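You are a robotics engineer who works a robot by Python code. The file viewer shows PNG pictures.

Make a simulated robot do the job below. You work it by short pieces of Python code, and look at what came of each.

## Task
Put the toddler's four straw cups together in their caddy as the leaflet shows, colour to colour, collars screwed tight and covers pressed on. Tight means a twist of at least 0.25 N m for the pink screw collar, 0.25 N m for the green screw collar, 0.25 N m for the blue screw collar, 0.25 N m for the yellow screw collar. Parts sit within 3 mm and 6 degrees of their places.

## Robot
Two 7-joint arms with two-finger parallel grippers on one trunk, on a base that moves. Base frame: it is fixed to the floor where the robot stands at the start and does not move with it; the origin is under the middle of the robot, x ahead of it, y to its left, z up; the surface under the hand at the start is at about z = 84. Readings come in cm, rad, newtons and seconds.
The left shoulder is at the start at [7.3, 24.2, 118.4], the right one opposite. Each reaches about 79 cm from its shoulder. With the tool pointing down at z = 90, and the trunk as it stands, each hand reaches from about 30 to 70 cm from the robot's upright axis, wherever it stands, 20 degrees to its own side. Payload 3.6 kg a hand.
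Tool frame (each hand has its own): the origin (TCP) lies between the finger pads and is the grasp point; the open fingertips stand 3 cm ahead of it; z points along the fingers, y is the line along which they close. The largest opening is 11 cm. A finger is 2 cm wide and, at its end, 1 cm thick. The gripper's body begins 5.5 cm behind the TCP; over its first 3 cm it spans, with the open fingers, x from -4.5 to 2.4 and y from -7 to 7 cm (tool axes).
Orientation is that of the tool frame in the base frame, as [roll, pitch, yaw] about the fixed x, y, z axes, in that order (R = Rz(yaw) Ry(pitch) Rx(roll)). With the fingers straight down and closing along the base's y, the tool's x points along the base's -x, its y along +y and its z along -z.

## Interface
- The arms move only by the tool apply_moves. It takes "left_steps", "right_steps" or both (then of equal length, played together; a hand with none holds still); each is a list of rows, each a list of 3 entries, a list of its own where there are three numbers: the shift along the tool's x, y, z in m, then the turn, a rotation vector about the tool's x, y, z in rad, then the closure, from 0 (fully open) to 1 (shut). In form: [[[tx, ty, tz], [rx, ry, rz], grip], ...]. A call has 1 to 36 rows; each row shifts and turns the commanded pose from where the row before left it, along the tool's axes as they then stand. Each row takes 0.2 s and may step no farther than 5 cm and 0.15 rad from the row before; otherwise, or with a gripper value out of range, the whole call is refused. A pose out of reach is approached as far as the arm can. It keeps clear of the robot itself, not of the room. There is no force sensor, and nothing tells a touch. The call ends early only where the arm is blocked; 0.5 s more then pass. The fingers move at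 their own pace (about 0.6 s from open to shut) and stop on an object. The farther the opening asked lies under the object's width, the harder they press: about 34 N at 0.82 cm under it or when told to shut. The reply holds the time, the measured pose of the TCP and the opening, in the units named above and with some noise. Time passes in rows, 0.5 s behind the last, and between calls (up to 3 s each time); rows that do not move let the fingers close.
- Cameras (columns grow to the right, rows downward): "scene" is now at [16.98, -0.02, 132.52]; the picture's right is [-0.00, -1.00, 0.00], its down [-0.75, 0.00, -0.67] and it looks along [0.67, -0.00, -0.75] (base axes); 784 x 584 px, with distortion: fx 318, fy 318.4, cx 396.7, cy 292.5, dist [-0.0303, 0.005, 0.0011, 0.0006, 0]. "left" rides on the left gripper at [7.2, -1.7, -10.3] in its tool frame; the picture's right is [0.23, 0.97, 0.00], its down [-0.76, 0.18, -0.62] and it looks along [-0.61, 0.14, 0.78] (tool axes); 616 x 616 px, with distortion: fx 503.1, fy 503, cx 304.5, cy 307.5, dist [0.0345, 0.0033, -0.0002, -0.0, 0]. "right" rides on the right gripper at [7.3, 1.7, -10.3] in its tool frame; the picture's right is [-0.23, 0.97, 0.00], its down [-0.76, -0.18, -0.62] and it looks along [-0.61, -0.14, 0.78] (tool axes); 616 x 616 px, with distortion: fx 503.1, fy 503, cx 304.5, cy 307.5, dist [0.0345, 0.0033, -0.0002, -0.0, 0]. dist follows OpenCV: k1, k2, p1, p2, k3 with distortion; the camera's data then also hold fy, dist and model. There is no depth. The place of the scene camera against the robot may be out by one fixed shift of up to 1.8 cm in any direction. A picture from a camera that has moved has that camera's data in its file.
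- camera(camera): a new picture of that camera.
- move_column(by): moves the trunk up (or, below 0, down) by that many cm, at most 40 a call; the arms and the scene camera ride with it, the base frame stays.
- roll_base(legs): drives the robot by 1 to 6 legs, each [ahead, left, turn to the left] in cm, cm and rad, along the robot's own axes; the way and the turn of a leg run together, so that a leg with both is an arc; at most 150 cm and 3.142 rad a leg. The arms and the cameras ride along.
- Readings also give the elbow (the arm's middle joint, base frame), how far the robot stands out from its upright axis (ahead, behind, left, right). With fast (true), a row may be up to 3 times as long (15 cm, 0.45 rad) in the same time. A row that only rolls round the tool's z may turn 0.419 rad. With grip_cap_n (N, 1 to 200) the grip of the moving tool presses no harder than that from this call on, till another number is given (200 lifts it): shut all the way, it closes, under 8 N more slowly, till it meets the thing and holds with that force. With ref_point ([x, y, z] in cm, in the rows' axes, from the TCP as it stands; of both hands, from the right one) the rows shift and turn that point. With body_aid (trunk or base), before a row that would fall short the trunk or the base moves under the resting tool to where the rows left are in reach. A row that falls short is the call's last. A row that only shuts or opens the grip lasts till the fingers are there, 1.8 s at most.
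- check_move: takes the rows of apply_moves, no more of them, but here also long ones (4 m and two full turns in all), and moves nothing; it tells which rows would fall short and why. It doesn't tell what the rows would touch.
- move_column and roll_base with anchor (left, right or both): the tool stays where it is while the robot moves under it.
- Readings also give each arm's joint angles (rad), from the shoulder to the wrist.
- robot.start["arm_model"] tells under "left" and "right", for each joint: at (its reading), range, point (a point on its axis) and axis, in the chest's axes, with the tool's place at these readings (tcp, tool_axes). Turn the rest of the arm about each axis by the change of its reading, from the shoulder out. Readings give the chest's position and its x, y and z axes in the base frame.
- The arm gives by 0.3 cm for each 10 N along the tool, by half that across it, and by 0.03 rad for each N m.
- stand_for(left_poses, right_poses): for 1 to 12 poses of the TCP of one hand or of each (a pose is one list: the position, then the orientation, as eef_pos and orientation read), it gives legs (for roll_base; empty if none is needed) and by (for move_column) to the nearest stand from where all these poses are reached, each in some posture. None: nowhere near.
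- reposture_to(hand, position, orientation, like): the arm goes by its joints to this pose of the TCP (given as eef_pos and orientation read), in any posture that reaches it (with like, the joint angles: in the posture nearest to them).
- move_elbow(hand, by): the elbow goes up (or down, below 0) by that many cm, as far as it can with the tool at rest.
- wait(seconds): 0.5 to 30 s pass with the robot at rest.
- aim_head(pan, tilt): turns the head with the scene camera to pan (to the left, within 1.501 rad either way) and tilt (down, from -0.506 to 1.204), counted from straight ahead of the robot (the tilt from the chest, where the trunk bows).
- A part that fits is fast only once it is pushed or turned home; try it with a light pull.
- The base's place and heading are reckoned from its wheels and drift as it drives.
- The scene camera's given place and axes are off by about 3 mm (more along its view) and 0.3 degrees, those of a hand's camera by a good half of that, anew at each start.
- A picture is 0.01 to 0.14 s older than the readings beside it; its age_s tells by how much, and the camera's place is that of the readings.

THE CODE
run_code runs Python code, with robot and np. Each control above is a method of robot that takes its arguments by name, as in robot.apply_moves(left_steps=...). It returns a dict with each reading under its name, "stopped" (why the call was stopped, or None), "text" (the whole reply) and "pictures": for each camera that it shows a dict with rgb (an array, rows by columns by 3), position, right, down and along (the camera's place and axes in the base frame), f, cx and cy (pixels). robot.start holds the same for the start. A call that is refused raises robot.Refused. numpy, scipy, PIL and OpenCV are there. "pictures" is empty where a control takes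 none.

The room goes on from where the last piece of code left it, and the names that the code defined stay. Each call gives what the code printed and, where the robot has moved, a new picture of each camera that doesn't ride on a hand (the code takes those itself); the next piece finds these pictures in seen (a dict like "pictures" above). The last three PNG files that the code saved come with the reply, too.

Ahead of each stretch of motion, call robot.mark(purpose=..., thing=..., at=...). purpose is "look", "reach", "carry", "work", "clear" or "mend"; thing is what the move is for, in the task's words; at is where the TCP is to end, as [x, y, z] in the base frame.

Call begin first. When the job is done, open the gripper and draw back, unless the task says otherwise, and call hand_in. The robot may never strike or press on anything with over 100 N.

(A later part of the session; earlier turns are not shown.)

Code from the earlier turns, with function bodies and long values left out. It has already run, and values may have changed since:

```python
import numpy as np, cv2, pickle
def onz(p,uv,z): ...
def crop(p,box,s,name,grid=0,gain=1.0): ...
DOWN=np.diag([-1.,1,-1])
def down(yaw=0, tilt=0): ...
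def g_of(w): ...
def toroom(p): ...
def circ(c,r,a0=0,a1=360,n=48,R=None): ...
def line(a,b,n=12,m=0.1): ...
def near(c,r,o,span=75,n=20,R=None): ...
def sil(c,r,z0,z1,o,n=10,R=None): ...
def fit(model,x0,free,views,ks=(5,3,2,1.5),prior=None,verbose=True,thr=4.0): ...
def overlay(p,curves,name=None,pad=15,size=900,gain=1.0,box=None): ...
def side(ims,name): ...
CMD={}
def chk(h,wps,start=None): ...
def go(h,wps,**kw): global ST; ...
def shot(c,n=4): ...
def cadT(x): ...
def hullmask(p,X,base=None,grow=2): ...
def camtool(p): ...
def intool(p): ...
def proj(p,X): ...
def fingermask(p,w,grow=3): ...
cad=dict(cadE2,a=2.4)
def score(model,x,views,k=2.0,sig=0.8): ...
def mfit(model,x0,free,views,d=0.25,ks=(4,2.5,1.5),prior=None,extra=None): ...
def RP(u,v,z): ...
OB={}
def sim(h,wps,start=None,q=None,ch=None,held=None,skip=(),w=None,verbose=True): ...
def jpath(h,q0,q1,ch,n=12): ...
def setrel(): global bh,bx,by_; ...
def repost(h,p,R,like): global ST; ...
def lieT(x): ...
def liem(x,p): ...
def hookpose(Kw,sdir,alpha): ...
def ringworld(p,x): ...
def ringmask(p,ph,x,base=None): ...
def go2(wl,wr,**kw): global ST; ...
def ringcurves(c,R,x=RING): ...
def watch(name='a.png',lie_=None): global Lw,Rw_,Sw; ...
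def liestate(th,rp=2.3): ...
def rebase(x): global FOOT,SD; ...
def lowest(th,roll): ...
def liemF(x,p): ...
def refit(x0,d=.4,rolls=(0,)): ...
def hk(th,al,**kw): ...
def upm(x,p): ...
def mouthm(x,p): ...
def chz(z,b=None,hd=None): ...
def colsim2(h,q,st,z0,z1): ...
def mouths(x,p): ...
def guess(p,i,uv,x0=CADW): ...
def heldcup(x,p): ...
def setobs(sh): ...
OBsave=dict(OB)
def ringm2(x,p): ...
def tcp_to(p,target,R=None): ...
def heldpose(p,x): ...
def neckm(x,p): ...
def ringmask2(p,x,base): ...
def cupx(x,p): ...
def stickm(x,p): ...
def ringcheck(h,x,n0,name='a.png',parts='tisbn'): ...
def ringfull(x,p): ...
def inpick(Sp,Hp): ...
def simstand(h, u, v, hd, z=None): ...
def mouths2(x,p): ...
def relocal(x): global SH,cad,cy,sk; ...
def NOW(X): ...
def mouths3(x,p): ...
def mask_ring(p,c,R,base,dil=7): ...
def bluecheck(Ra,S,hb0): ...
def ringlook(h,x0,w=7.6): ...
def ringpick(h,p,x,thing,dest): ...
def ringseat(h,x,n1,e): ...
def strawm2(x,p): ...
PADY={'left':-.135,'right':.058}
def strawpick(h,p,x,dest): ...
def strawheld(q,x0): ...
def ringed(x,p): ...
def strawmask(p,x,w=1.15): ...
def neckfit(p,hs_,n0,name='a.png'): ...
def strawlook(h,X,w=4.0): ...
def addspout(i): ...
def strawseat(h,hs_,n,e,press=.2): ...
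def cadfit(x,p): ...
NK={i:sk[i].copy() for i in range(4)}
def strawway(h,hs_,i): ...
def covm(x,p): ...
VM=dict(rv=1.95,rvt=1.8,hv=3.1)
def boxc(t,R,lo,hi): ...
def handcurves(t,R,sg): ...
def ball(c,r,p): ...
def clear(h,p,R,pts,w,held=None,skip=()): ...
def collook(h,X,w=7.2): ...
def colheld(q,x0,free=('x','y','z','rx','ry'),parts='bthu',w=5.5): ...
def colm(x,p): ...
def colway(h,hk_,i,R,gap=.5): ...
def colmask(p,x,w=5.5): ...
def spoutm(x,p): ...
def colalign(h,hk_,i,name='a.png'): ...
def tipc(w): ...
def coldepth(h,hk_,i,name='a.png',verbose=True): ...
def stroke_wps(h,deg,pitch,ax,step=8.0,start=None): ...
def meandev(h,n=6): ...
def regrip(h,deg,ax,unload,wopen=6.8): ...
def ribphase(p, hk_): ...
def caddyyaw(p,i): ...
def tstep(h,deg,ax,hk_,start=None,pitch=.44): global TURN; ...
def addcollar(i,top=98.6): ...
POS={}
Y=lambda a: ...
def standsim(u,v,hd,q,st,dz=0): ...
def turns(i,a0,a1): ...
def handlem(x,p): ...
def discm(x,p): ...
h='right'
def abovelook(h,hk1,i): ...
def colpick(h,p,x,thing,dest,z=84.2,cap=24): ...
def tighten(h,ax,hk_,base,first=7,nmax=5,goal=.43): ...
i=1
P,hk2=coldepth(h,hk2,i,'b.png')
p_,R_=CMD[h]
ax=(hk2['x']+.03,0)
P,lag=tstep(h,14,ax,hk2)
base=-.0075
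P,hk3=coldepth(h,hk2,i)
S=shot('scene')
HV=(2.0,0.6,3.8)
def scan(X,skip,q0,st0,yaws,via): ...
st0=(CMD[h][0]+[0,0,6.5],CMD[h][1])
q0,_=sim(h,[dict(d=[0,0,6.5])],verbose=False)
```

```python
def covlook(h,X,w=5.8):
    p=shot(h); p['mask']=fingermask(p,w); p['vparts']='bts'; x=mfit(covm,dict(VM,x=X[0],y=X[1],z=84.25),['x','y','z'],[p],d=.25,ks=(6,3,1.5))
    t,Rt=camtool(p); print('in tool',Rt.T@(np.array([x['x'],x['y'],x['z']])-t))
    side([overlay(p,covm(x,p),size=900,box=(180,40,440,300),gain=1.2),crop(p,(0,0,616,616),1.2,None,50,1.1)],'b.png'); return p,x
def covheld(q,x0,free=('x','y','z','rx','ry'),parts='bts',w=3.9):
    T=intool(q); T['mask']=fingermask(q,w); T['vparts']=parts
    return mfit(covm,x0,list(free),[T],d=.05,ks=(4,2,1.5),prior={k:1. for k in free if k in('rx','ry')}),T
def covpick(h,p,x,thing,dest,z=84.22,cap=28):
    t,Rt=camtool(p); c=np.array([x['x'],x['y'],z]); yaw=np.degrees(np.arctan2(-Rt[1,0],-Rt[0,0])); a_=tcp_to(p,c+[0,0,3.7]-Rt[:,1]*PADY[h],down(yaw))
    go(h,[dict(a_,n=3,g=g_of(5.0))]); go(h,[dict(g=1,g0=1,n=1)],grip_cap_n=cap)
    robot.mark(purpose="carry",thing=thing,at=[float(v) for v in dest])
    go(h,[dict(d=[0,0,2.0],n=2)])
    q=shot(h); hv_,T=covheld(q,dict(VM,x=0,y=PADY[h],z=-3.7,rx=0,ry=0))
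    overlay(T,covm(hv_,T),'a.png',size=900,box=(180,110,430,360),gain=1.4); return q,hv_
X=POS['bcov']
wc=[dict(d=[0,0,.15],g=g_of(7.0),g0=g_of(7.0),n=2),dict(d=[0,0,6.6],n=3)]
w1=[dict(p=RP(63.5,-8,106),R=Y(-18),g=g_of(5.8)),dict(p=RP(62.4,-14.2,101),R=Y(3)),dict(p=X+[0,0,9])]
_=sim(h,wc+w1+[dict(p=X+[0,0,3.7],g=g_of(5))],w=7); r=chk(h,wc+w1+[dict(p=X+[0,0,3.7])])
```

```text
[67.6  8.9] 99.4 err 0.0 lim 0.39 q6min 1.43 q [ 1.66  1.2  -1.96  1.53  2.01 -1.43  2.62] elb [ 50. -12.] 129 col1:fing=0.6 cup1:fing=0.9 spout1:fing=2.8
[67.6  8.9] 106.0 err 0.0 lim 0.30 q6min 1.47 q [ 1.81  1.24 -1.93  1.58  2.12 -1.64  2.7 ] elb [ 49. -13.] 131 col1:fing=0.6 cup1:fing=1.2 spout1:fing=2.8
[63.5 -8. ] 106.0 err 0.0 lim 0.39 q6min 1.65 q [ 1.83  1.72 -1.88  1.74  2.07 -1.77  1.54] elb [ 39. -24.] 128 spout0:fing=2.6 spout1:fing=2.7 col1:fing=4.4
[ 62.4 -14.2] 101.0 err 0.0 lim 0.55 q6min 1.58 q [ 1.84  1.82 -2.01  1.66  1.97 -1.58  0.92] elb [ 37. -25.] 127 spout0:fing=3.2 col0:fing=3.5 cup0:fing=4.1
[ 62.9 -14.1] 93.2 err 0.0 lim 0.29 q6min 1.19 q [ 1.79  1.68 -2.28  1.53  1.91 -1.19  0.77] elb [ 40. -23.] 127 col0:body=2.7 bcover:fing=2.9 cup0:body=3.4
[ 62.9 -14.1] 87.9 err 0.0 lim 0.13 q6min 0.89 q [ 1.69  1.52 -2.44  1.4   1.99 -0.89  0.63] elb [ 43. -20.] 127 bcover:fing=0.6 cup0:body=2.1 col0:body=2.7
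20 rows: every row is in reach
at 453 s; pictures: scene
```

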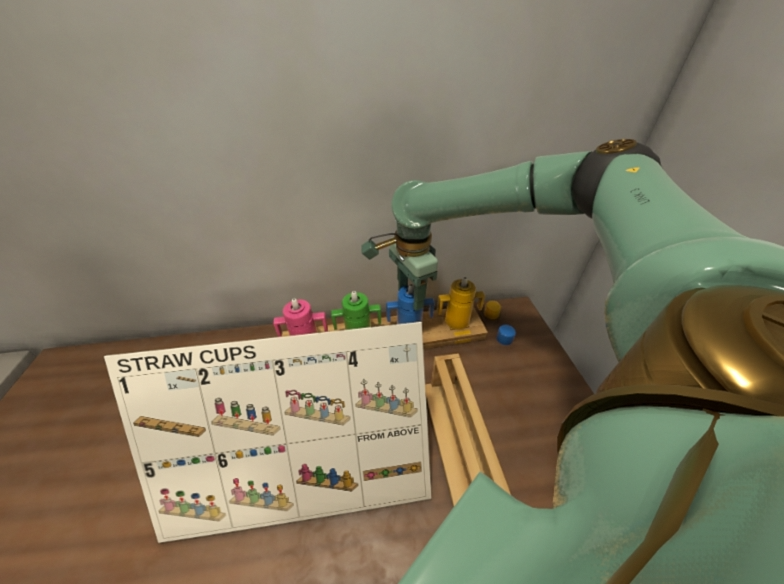

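```python
robot.mark(purpose="clear",thing="blue screw collar",at=[float(v) for v in CMD[h][0]+[0,0,6.75]])
go(h,wc,grip_cap_n=28)
robot.mark(purpose="reach",thing="blue cover",at=[float(v) for v in X+[0,0,3.7]])
go(h,w1); P,x=covlook(h,X)
S=shot('scene'); crop(S,(260,230,560,400),5,'a.png',20,1.2)
```

```text
t 454.6 stopped None chest [10.05, 18.87, 129.49]
  right [67.83, -5.58, 106.09] dev [-0.112 -0.087  0.105] [ 0.001 -0.001 -0.008] w 6.97 q [1.799, 1.25, -1.911, 1.6, 2.112, -1.651, 2.728] elb [ 49. -13.] 130.59
t 457.7 stopped None chest [10.27, 18.79, 128.68]
  right [58.34, -27.16, 93.12] dev [-0.238 -0.216 -0.08 ] [-0.002 -0.001 -0.005] w 5.77 q [1.737, 1.712, -2.185, 1.564, 1.901, -1.232, 0.796] elb [ 39. -24.] 126.59
x=58.782(±0.01) y=-27.090(±0.01) z=84.022(±0.03) | n=67 med=0.22 in=0.93
in tool [-0.336  0.146  9.037]
at 458 s; pictures: scene, b.png, a.png
```

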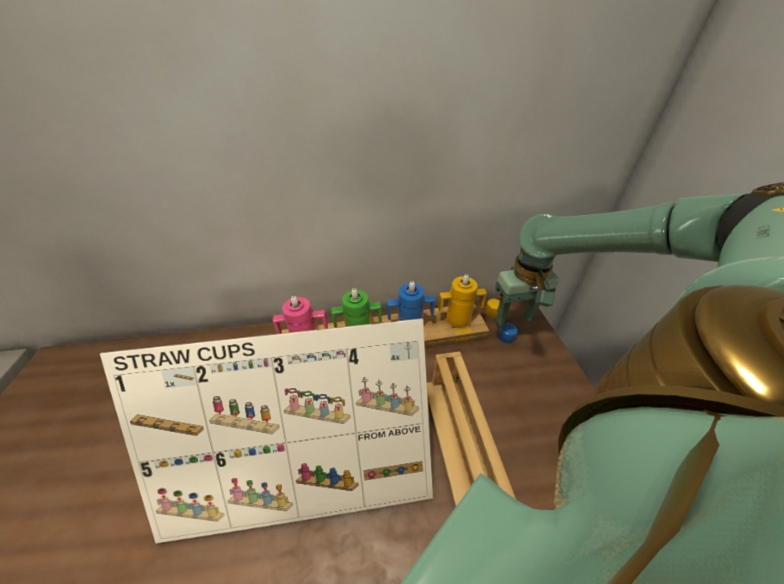

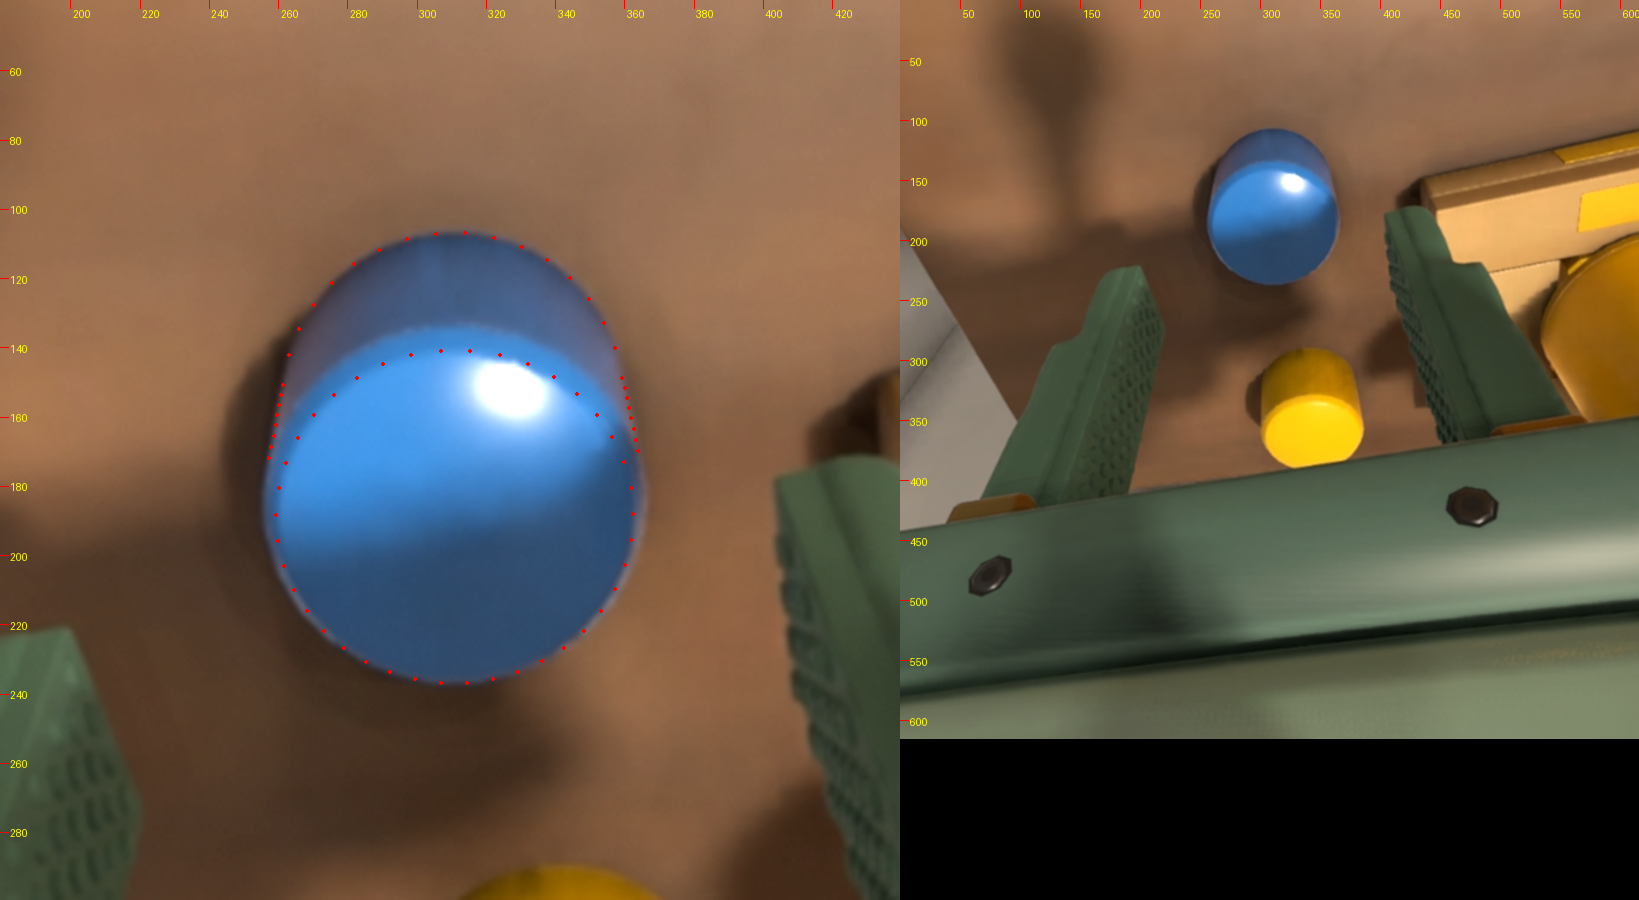

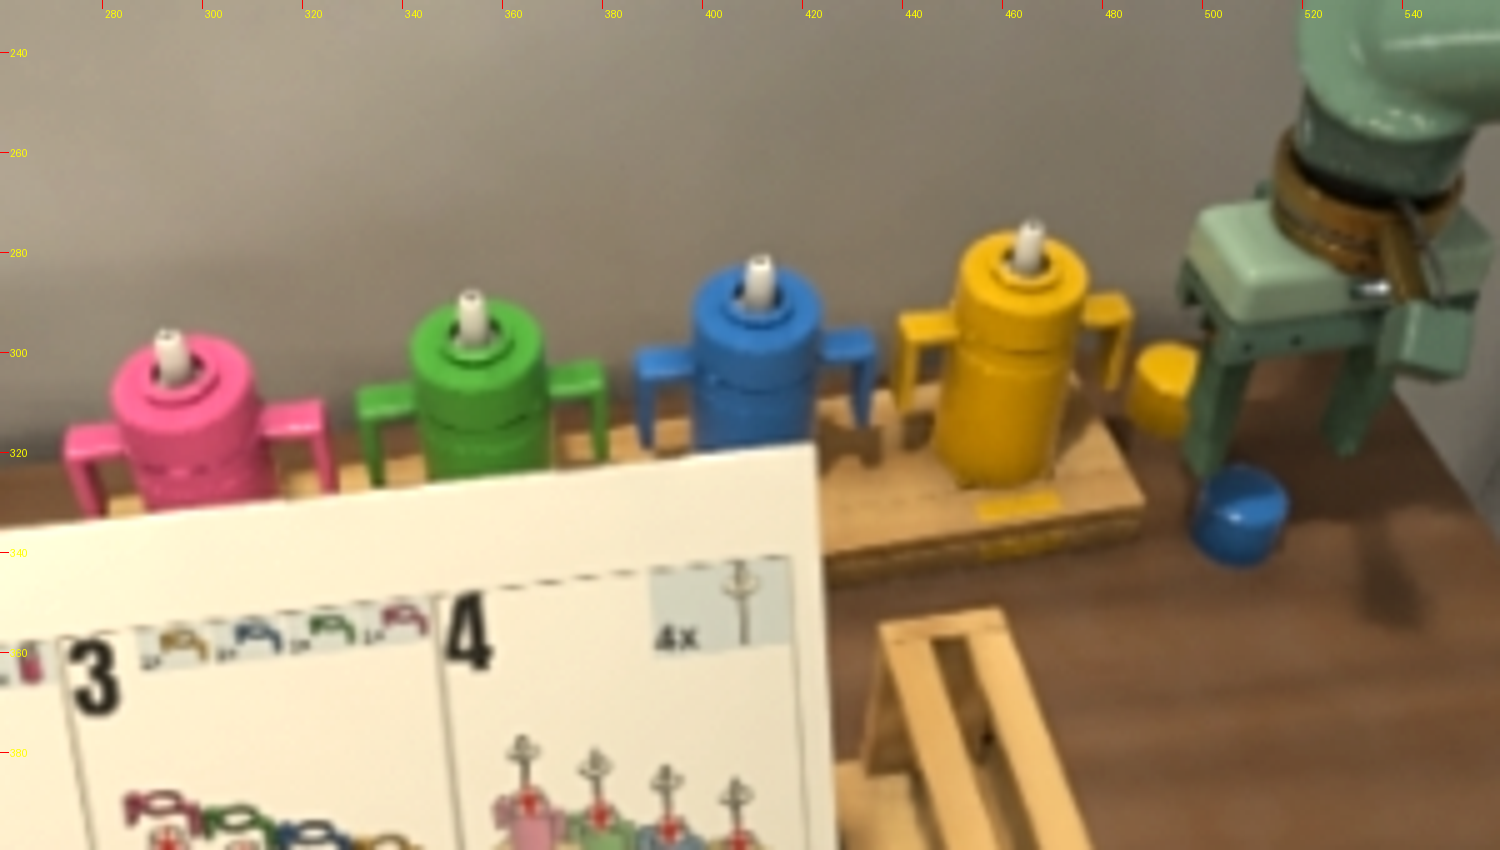

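```python
for z in (84.2,84.3):
    x2=fit(covm,dict(x,z=z),['x','y','rv','rvt','hv'],[P],ks=(4,2.5,1.5))
x2=fit(covm,dict(x,z=84.25),['x','y','rv','rvt','hv'],[P],ks=(4,2.5,1.5))
Xy=onz(P,(343,361),87.3); xy=mfit(covm,dict(x2,x=Xy[0],y=Xy[1]),['x','y'],[P],d=.2,ks=(4,2,1.5)); print('ycov',toroom([xy['x'],xy['y']]),'bcov',toroom([x2['x'],x2['y']]))
for uv in ((441,174),(443,160),(433,150)): print(uv,toroom(onz(P,uv,86.88)),toroom(onz(P,uv,84.25)))
c_,R_=cadT(cad); pts=[c_+R_@[a,b,0] for a in (-4.8,4.8) for b in (-24,)]; print([toroom(p) for p in pts])
overlay(P,covm(x2,P)+covm(xy,P)+[line(pts[0],pts[1],20),line(pts[0],c_+R_@[-4.8,-15,0],20)],'a.png',size=1200,box=(230,80,616,420),gain=1.2)
```

```text
x=58.709(±0.01) y=-27.064(±0.01) rv=1.930(±0.01) rvt=1.772(±0.01) hv=3.108(±0.03) | n=69 med=0.12 in=0.87
x=58.672(±0.01) y=-27.050(±0.01) rv=1.920(±0.01) rvt=1.763(±0.01) hv=3.092(±0.03) | n=69 med=0.13 in=0.87
x=58.690(±0.01) y=-27.057(±0.01) rv=1.925(±0.01) rvt=1.768(±0.01) hv=3.100(±0.03) | n=69 med=0.12 in=0.87
x=66.920(±0.01) y=-28.845(±0.01) | n=58 med=0.24 in=0.86
ycov [ 71.48  -14.176] bcov [ 63.058 -14.154]
(441, 174) [63.444 -9.644] [64.689 -9.126]
(443, 160) [62.951 -9.57 ] [64.119 -9.041]
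(433, 150) [62.539 -9.894] [63.641 -9.415]
[array([63.284, -9.518]), array([72.88 , -9.238])]
at 458 s; pictures: a.png
```

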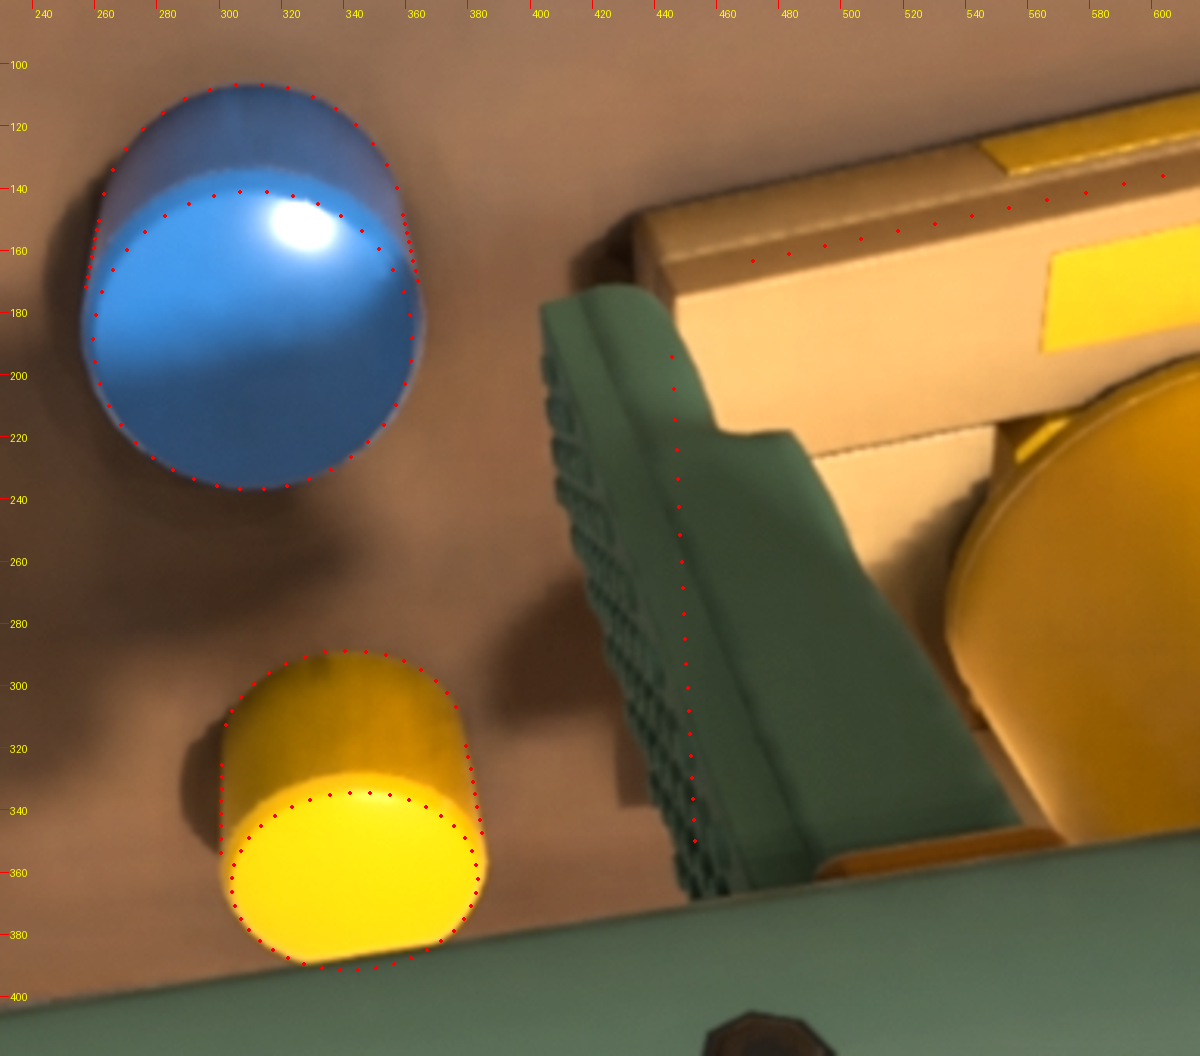

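```python
VM.update(rv=1.925,rvt=1.77); POS['ycov']=np.array([xy['x'],xy['y'],84.2])
c_,R_=cadT(cad); OB['caddy']=np.array([c_+R_@[a,b,0] for a in np.linspace(-5.1,5.1,11) for b in np.linspace(-24.3,24.3,49)])
def covpick(h,p,x,thing,dest,z=84.25,cap=28):
    t,Rt=camtool(p); c=np.array([x['x'],x['y'],z]); yaw=np.degrees(np.arctan2(-Rt[1,0],-Rt[0,0])); a_=tcp_to(p,c+[0,0,3.7]-Rt[:,1]*PADY[h],down(yaw))
    mid=a_['p']+[0,0,(CMD[h][0][2]-a_['p'][2])*.68]
    go(h,[dict(p=mid,R=a_['R'],n=1,g=g_of(5.0),g0=g_of(5.0)),dict(a_,n=3)]); go(h,[dict(g=1,g0=1,n=1)],grip_cap_n=cap)
    robot.mark(purpose="carry",thing=thing,at=[float(v) for v in dest])
    go(h,[dict(d=[0,0,2.0],n=2)])
    q=shot(h); hv_,T=covheld(q,dict(VM,x=0,y=PADY[h],z=-3.7,rx=0,ry=0))
    overlay(T,covm(hv_,T),'a.png',size=900,box=(180,110,430,360),gain=1.4); return q,hv_
Q,hv1=covpick(h,P,x2,"blue cover",NK[1]+[0,0,4.2])
OB.pop('bcover'); OBsave.pop('bcover');
```

```text
t 458.8 stopped None chest [10.28, 18.8, 128.68]
  right [58.57, -27.03, 88.2] dev [-0.247 -0.149  0.11 ] [-0.006 -0.004 -0.009] w 4.99 q [1.627, 1.574, -2.311, 1.452, 1.927, -0.955, 0.691] elb [ 42. -21.] 126.57
t 459.6 stopped None chest [10.27, 18.8, 128.68]
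  right [58.62, -27.02, 88.23] dev [-0.197 -0.139  0.14 ] [-0.006 -0.004 -0.009] w 3.75 q [1.627, 1.574, -2.309, 1.45, 1.929, -0.955, 0.691] elb [ 43. -21.] 126.86
t 460.4 stopped None chest [10.27, 18.8, 128.68]
  right [58.63, -26.84, 90.1] dev [-0.187  0.041  0.01 ] [-0.006 -0.004 -0.009] w 3.75 q [1.66, 1.634, -2.248, 1.503, 1.901, -1.063, 0.742] elb [ 41. -22.] 126.81
x=0.050(±0.01) y=0.064(±0.01) z=-3.762(±0.02) rx=0.589(±0.26) ry=0.358(±0.22) | n=45 med=0.20 in=0.89
at 460 s; pictures: scene, a.png
```

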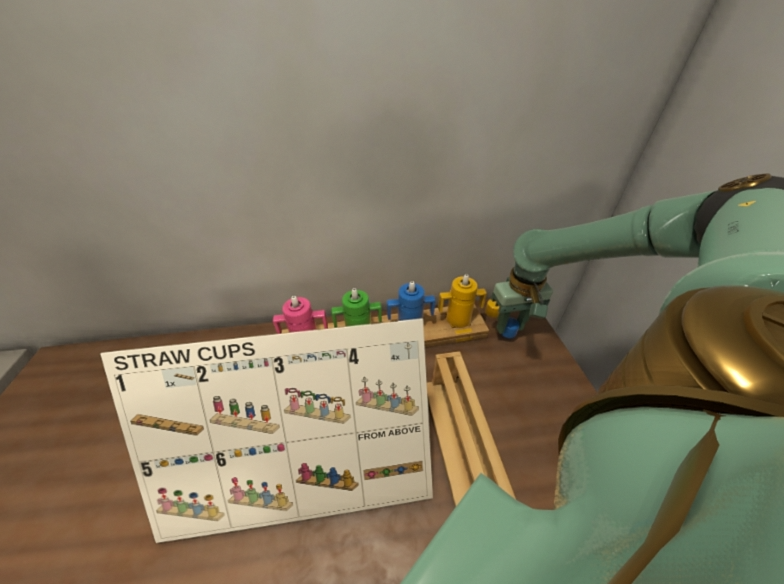

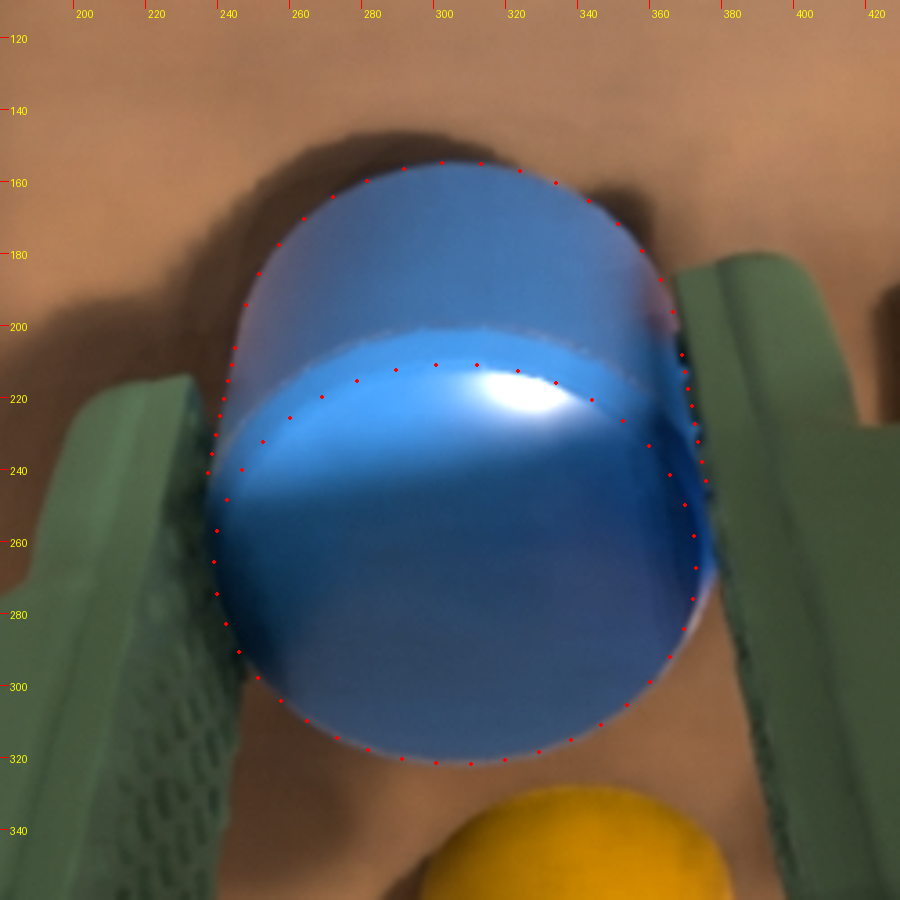

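```python
CT=lambda i:NK[i]+[0,0,.2-1.99]   # collar bottom centre
def covway(h,hv_,i,R,gap):
    F=R@DOWN.T; return CT(i)+[0,0,2.33+gap]-F@np.array([hv_['x'],hv_['y'],hv_['z']])
def covmask(p,hv_,grow=3):
    t,R=camtool(p); F=R@DOWN.T; c=np.array([hv_['x'],hv_['y'],hv_['z']])
    pts=np.array([c+[1.95*np.cos(a),1.95*np.sin(a),z] for a in np.linspace(0,6.28,24) for z in (0,3.1)])
    return hullmask(p,t+pts@F.T,fingermask(p,3.8),grow)
def seatm(x,p):
    o=p['position']; c=np.array([x['x'],x['y'],x['z']]); Z=lambda z:c+[0,0,z]
    return [near(Z(2.33),2.62,o,100,30),near(Z(2.15),2.8,o,100,30),near(Z(0),2.8,o,70,16),near(Z(2.33),1.59,o,70,12),near(Z(2.83),1.52,o,70,12)]+sil(c,2.8,.2,2.0,o,6)+[near(Z(2.83),1.087,o,70,10)]
def covalign(h,hv_,i,name='a.png',d=.12):
    p=shot(h); hv2,T=covheld(p,hv_,free=('x','y','z')); t,R=camtool(p); F=R@DOWN.T; c=t+F@np.array([hv2['x'],hv2['y'],hv2['z']])
    C=CT(i); p['mask']=covmask(p,hv2); n0=dict(x=C[0],y=C[1],z=C[2])
    n1=mfit(seatm,n0,['x','y'],[p],d=d,ks=(3,2,1.5)); n2=fit(seatm,n1,['x','y','z'],[p],ks=(2.5,1.5))
    for nm,n in (('z fixed',n1),('z free',n2)): e=np.array([n['x'],n['y'],n['z']+2.33])-c; print(f' {nm}: collar top - cover bottom',e,'tool',F.T@e)
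    S_=shot('scene'); uv=proj(S_,NK[i])[0]
    side([overlay(p,seatm(n1,p),size=1000,box=(190,60,420,290),gain=1.3),overlay(S_,[circ(c,1.925),circ(C+[0,0,2.33],2.62)],size=700,box=(int(uv[0])-30,int(uv[1])-38,int(uv[0])+30,int(uv[1])+22),gain=1.2)],name)
    return p,hv2,n1,n2,c
i=1; R1=Y(3); T1=covway(h,hv1,i,R1,3.4); print(T1)
p_=CMD[h][0]
w2=[dict(p=np.array([p_[0]-.3,p_[1]-.1,99.5]),v=3.5),dict(p=RP(63.5,-9,106.2),v=3.5),dict(p=RP(65.5,3,106.2),v=3.5),dict(p=T1,R=R1,v=2.2)]
_=sim(h,w2,held=HV)
go(h,w2)
P,hv2,n1,n2,c=covalign(h,hv1,i)
```

```text
[ 67.731  -5.555 105.215]
[ 62.9 -14.1] 99.5 err 0.0 lim 0.35 q6min 1.13 q [ 1.76  1.8  -1.98  1.65  1.96 -1.52  0.9 ] elb [ 37. -25.] 127 caddy:held=2.2 cup0:body=2.4 col0:body=2.5
[63.5 -9. ] 106.2 err 0.0 lim 0.62 q6min 1.57 q [ 1.79  1.75 -1.8   1.75  2.09 -1.8   1.16] elb [ 39. -24.] 128 col0:held=3.2 cup0:held=3.5 spout0:held=4.5
[65.5  3. ] 106.2 err 0.0 lim 0.75 q6min 1.74 q [ 1.77  1.45 -1.82  1.73  2.1  -1.74  1.41] elb [ 46. -18.] 129 spout0:held=1.8 spout1:held=3.4 col0:held=3.8
[67.4  8.8] 105.2 err 0.0 lim 0.74 q6min 1.68 q [ 1.74  1.26 -1.83  1.61  2.1  -1.68  1.44] elb [ 49. -13.] 129 spout1:held=0.8 col1:held=2.8 cup1:held=3.6
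t 463.5 stopped None chest [10.34, 18.92, 128.9]
  right [67.67, -5.64, 105.21] dev [-0.061 -0.085 -0.005] [-0.    -0.006 -0.007] w 3.75 q [1.655, 1.274, -1.726, 1.618, 2.086, -1.709, 1.466] elb [ 49. -14.] 128.49
x=0.057(±0.01) y=0.060(±0.01) z=-3.787(±0.03) | n=41 med=0.30 in=0.88
x=67.920(±0.00) y=-5.637(±0.01) | n=98 med=0.40 in=0.88
x=67.895(±0.01) y=-5.628(±0.01) z=95.833(±0.05) | n=96 med=0.40 in=0.86
 z fixed: collar top - cover bottom [ 0.125  0.074 -3.261] tool [ 0.097  0.091 -3.261]
 z free: collar top - cover bottom [ 0.1    0.084 -3.151] tool [ 0.071  0.096 -3.152]
at 463 s; pictures: scene, a.png
```

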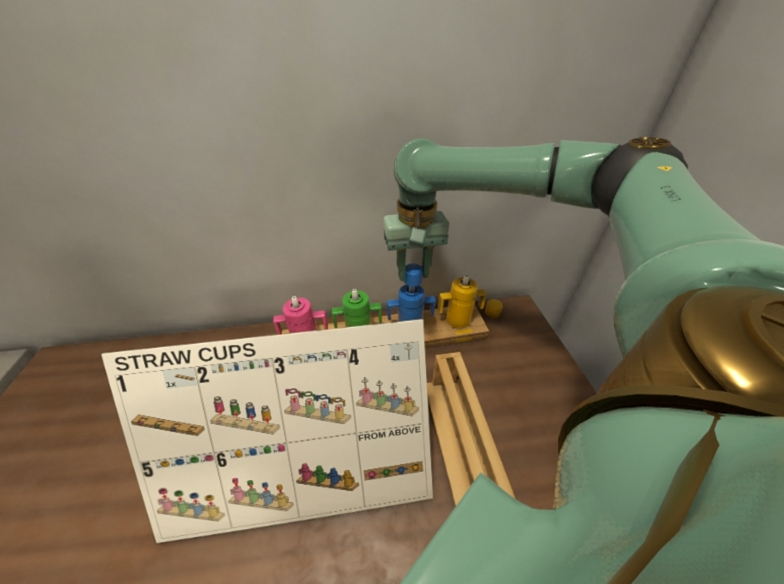

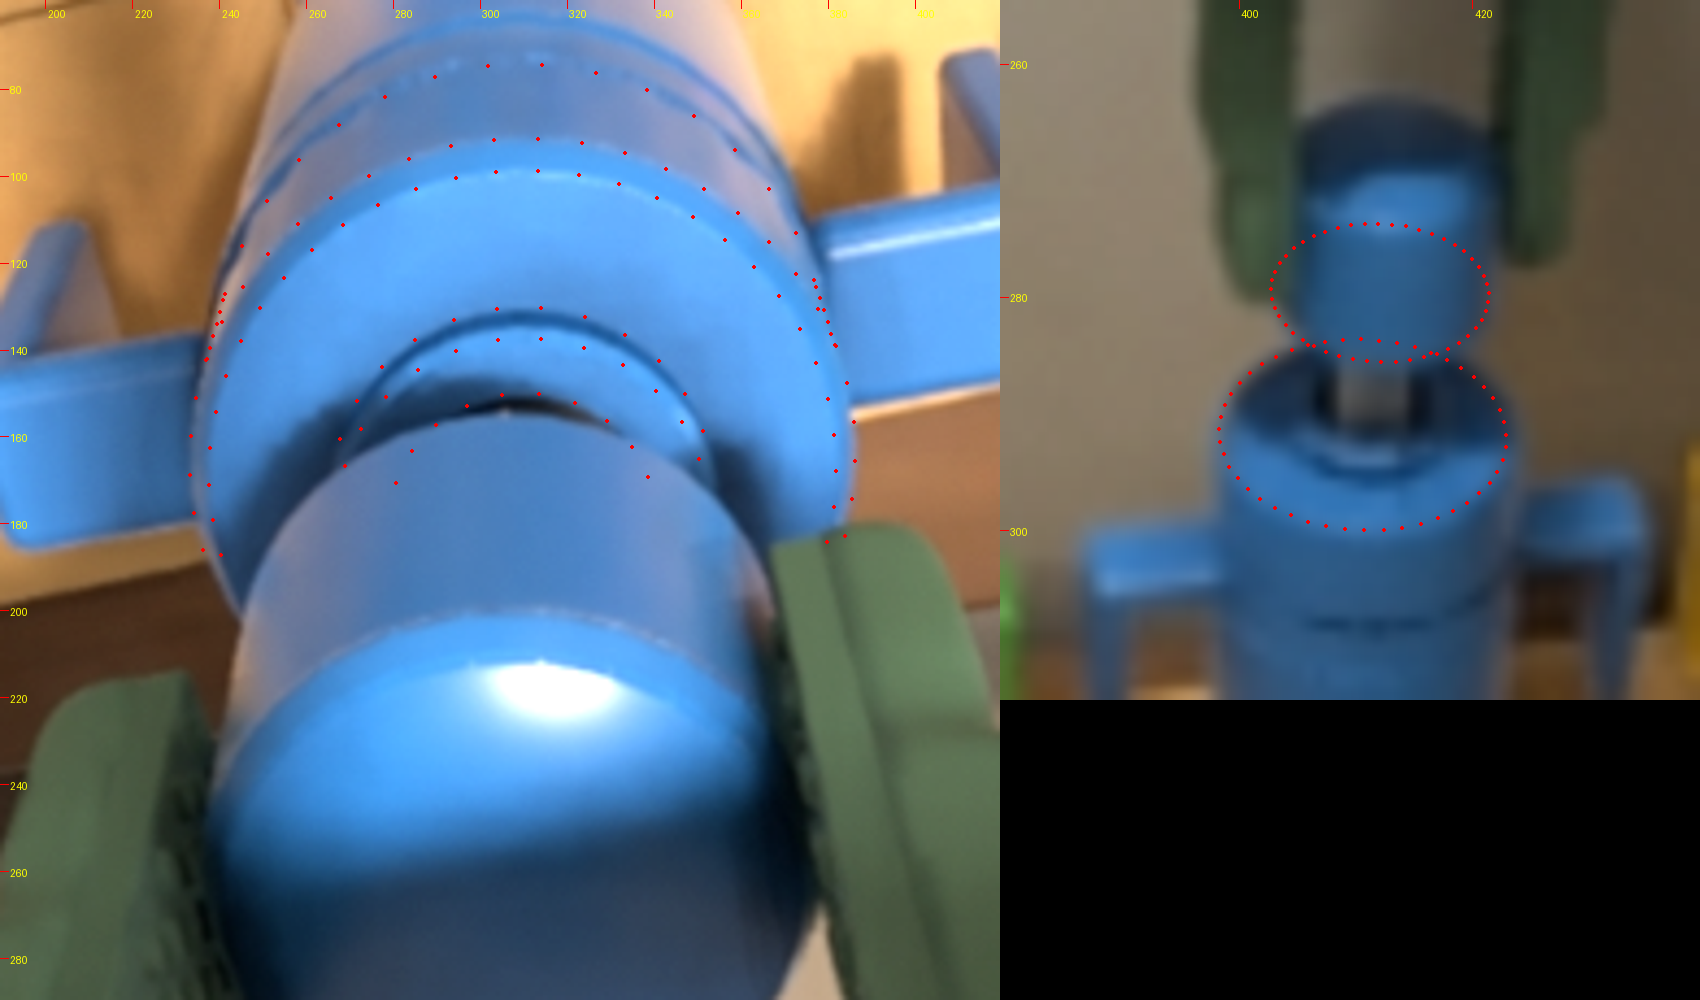

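```python
go(h,[dict(d=[.11,.08,-.7],n=1),dict(d=[0,0,-1.7],n=2)])
NK[1][:2]=[n1['x'],n1['y']]
P,hv2,n1,n2,c=covalign(h,hv2,i,d=.08); print(meandev(h,2))
```

```text
t 464.5 stopped None chest [10.34, 18.92, 128.9]
  right [67.81, -5.57, 102.8] dev [-0.031 -0.095 -0.015] [-0.    -0.006 -0.007] w 3.75 q [1.597, 1.258, -1.731, 1.595, 2.037, -1.63, 1.428] elb [ 49. -13.] 127.69
x=-0.013(±0.01) y=0.107(±0.01) z=-3.702(±0.02) | n=38 med=0.17 in=0.84
x=67.847(±0.00) y=-5.722(±0.01) | n=68 med=0.49 in=0.79
x=67.801(±0.01) y=-5.708(±0.01) z=95.905(±0.05) | n=69 med=0.46 in=0.87
 z fixed: collar top - cover bottom [ 0.058 -0.033 -1.019] tool [ 0.057 -0.025 -1.019]
 z free: collar top - cover bottom [ 0.011 -0.019 -0.837] tool [ 0.01  -0.018 -0.837]
(array([-0.075, -0.323, -0.041]), array([ 0.   , -0.005, -0.008]), array([0., 0., 0.]))
at 464 s; pictures: scene, a.png
```

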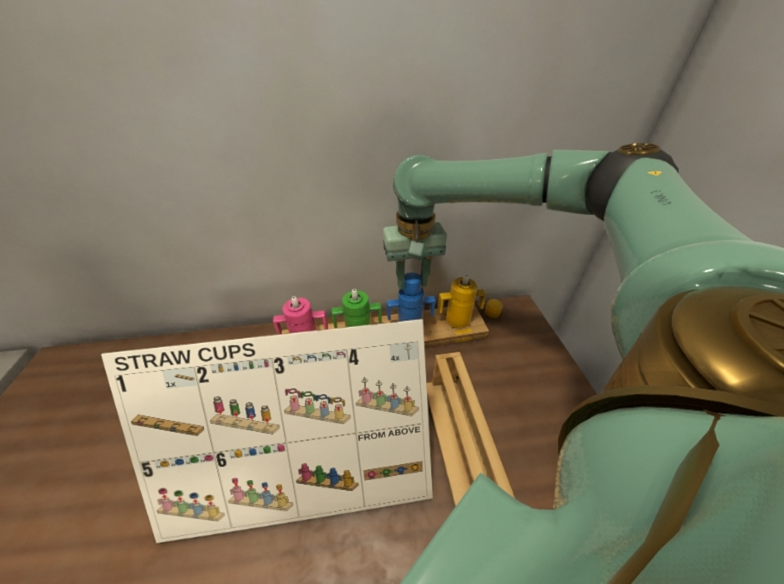

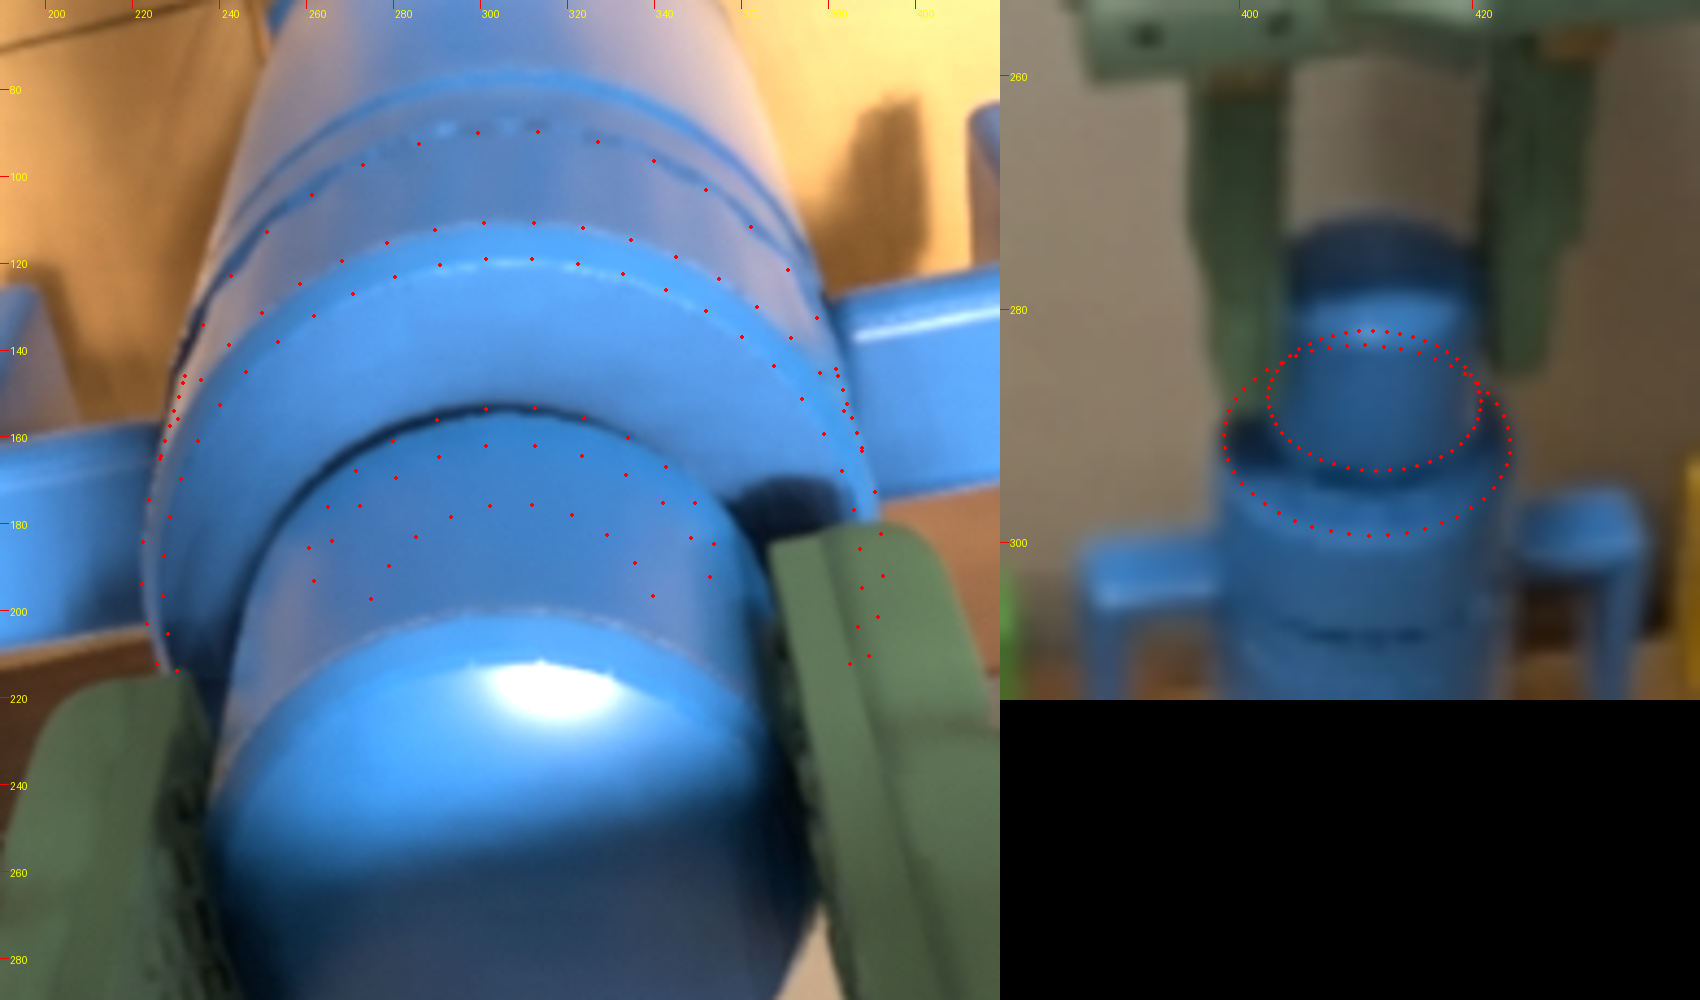

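```python
robot.mark(purpose="work",thing="blue cover",at=[float(v) for v in CMD[h][0]-[0,0,.85]])
hvA=dict(hv1,x=.053,y=.062,z=-3.77)
def covgap(h,hv_,i,name='a.png'):
    p=shot(h); t,R=camtool(p); F=R@DOWN.T; hv2,T=covheld(p,hv_,free=('x','y','z'),parts='ts'); c=t+F@np.array([hv_['x'],hv_['y'],hv_['z']])
    p['mask']=covmask(p,hv_); C=CT(i)
    # coaxial with the cover: only the collar's height is fitted
    best=None
    for dz in (0,.3,.6):
        n=fit(lambda x,v:seatm(x,v)[:3],dict(x=c[0],y=c[1],z=c[2]-2.33-dz),['z'],[p],ks=(3,2,1.5),verbose=False); sc=score(lambda x,v:seatm(x,v)[:3],n,[p])
        if best is None or sc>best[0]: best=(sc,n)
    n=best[1]; m=meandev(h,2); print(f' gap if coaxial {c[2]-n["z"]-2.33:.2f}; collar z {n["z"]:.2f} (map {C[2]:.2f}); dev',np.round(m[0],2),np.round(m[1],3))
    S_=shot('scene'); uv=proj(S_,NK[i])[0]
    side([overlay(p,seatm(n,p)[:3],size=900,box=(170,40,440,330),gain=1.3),crop(S_,(int(uv[0])-32,int(uv[1])-35,int(uv[0])+32,int(uv[1])+35),12,None,5,1.2)],name)
    return p,S_
go(h,[dict(d=[.02,0,-.6],n=2),dict(d=[0,0,-.75],n=3)])
P1,S1=covgap(h,hvA,i)
```

```text
t 465.8 stopped None chest [10.11, 18.92, 128.86]
  right [67.75, -5.49, 102.07] dev [-0.111 -0.015  0.605] [-0.004 -0.006 -0.005] w 3.75 q [1.578, 1.25, -1.731, 1.585, 2.021, -1.607, 1.417] elb [ 49. -13.] 127.6
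x=-0.011(±0.02) y=0.102(±0.01) z=-3.702(±0.02) | n=26 med=0.11 in=1.00
 gap if coaxial 0.01; collar z 96.04 (map 95.72); dev [-0.05 -0.09  0.69] [-0.003 -0.007 -0.006]
at 466 s; pictures: scene, a.png
```

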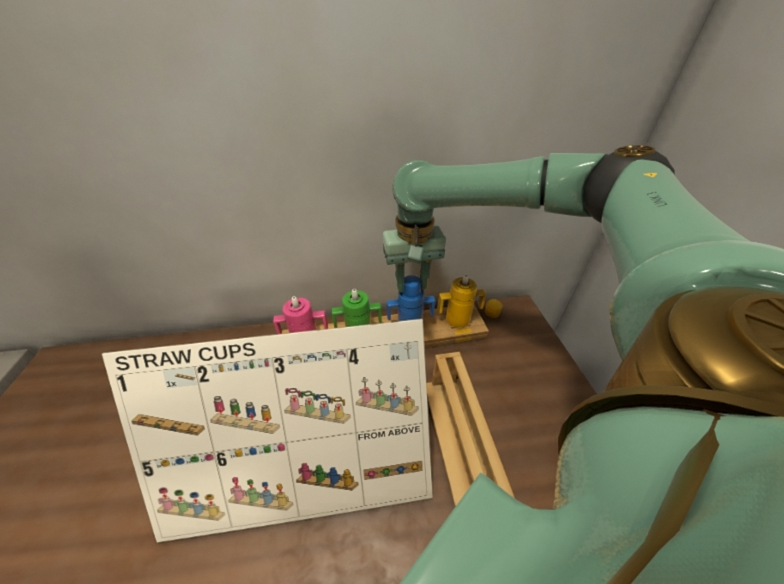

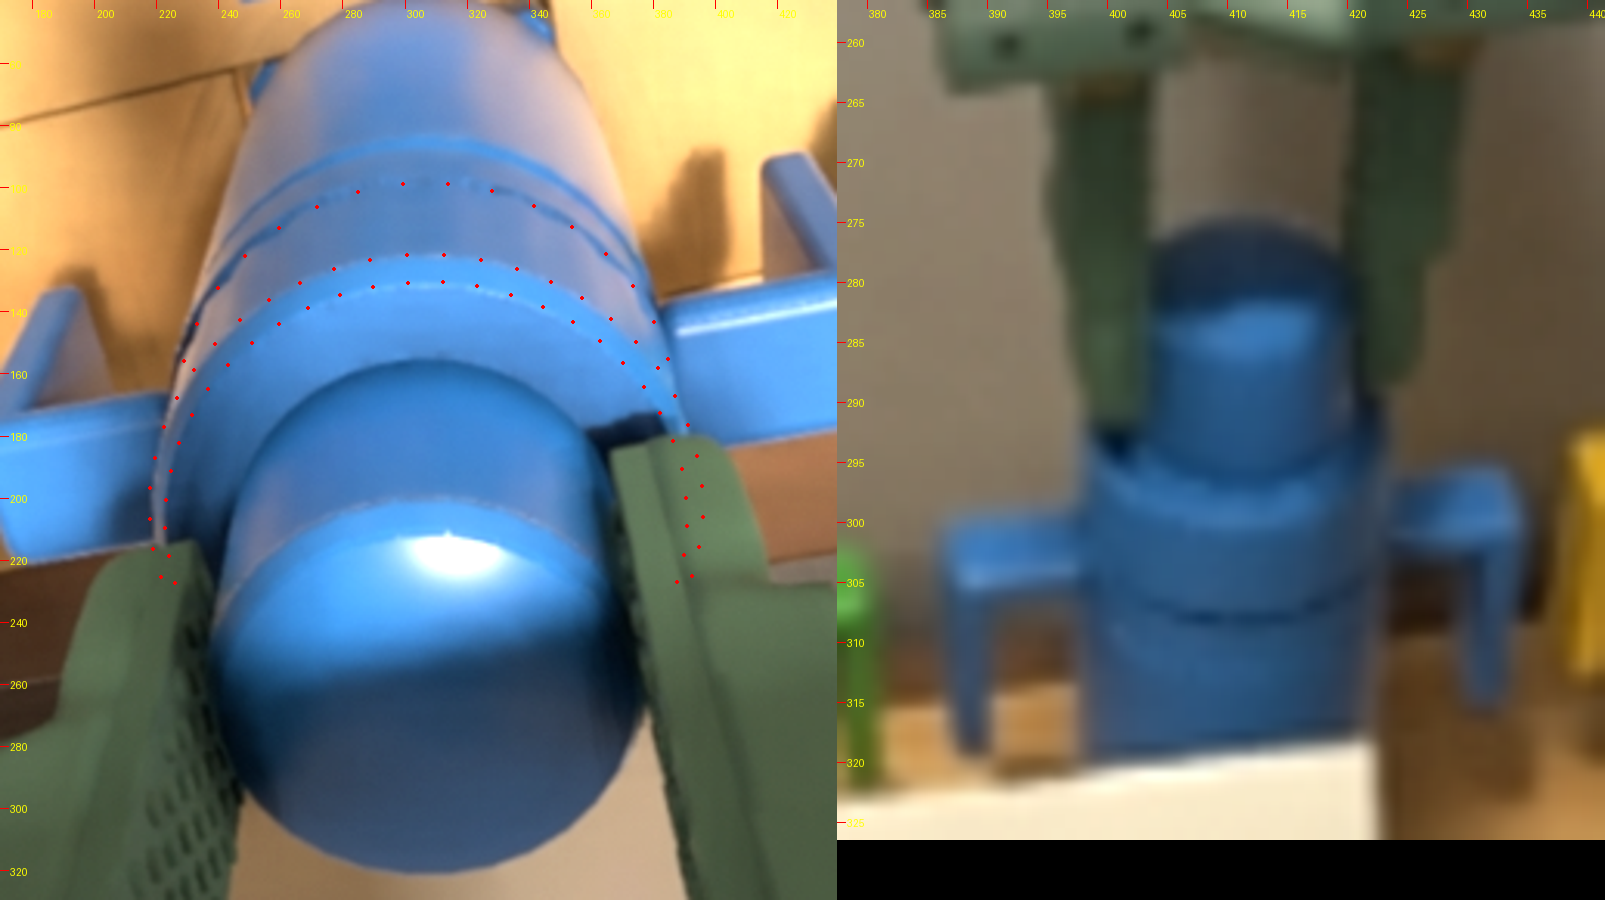

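```python
go(h,[dict(d=[0,0,1.0],n=3)])
P2,S2=covgap(h,hvA,i)
```

```text
t 466.6 stopped None chest [10.35, 18.85, 128.86]
  right [67.73, -5.68, 102.4] dev [-0.131 -0.205 -0.065] [ 0.002 -0.003 -0.007] w 3.75 q [1.585, 1.257, -1.728, 1.593, 2.03, -1.62, 1.424] elb [ 49. -13.] 127.46
x=-0.014(±0.02) y=0.105(±0.01) z=-3.700(±0.03) | n=26 med=0.09 in=1.00
 gap if coaxial 0.01; collar z 96.17 (map 95.72); dev [-0.05 -0.19 -0.18] [ 0.001 -0.004 -0.008]
at 467 s; pictures: scene, a.png
```

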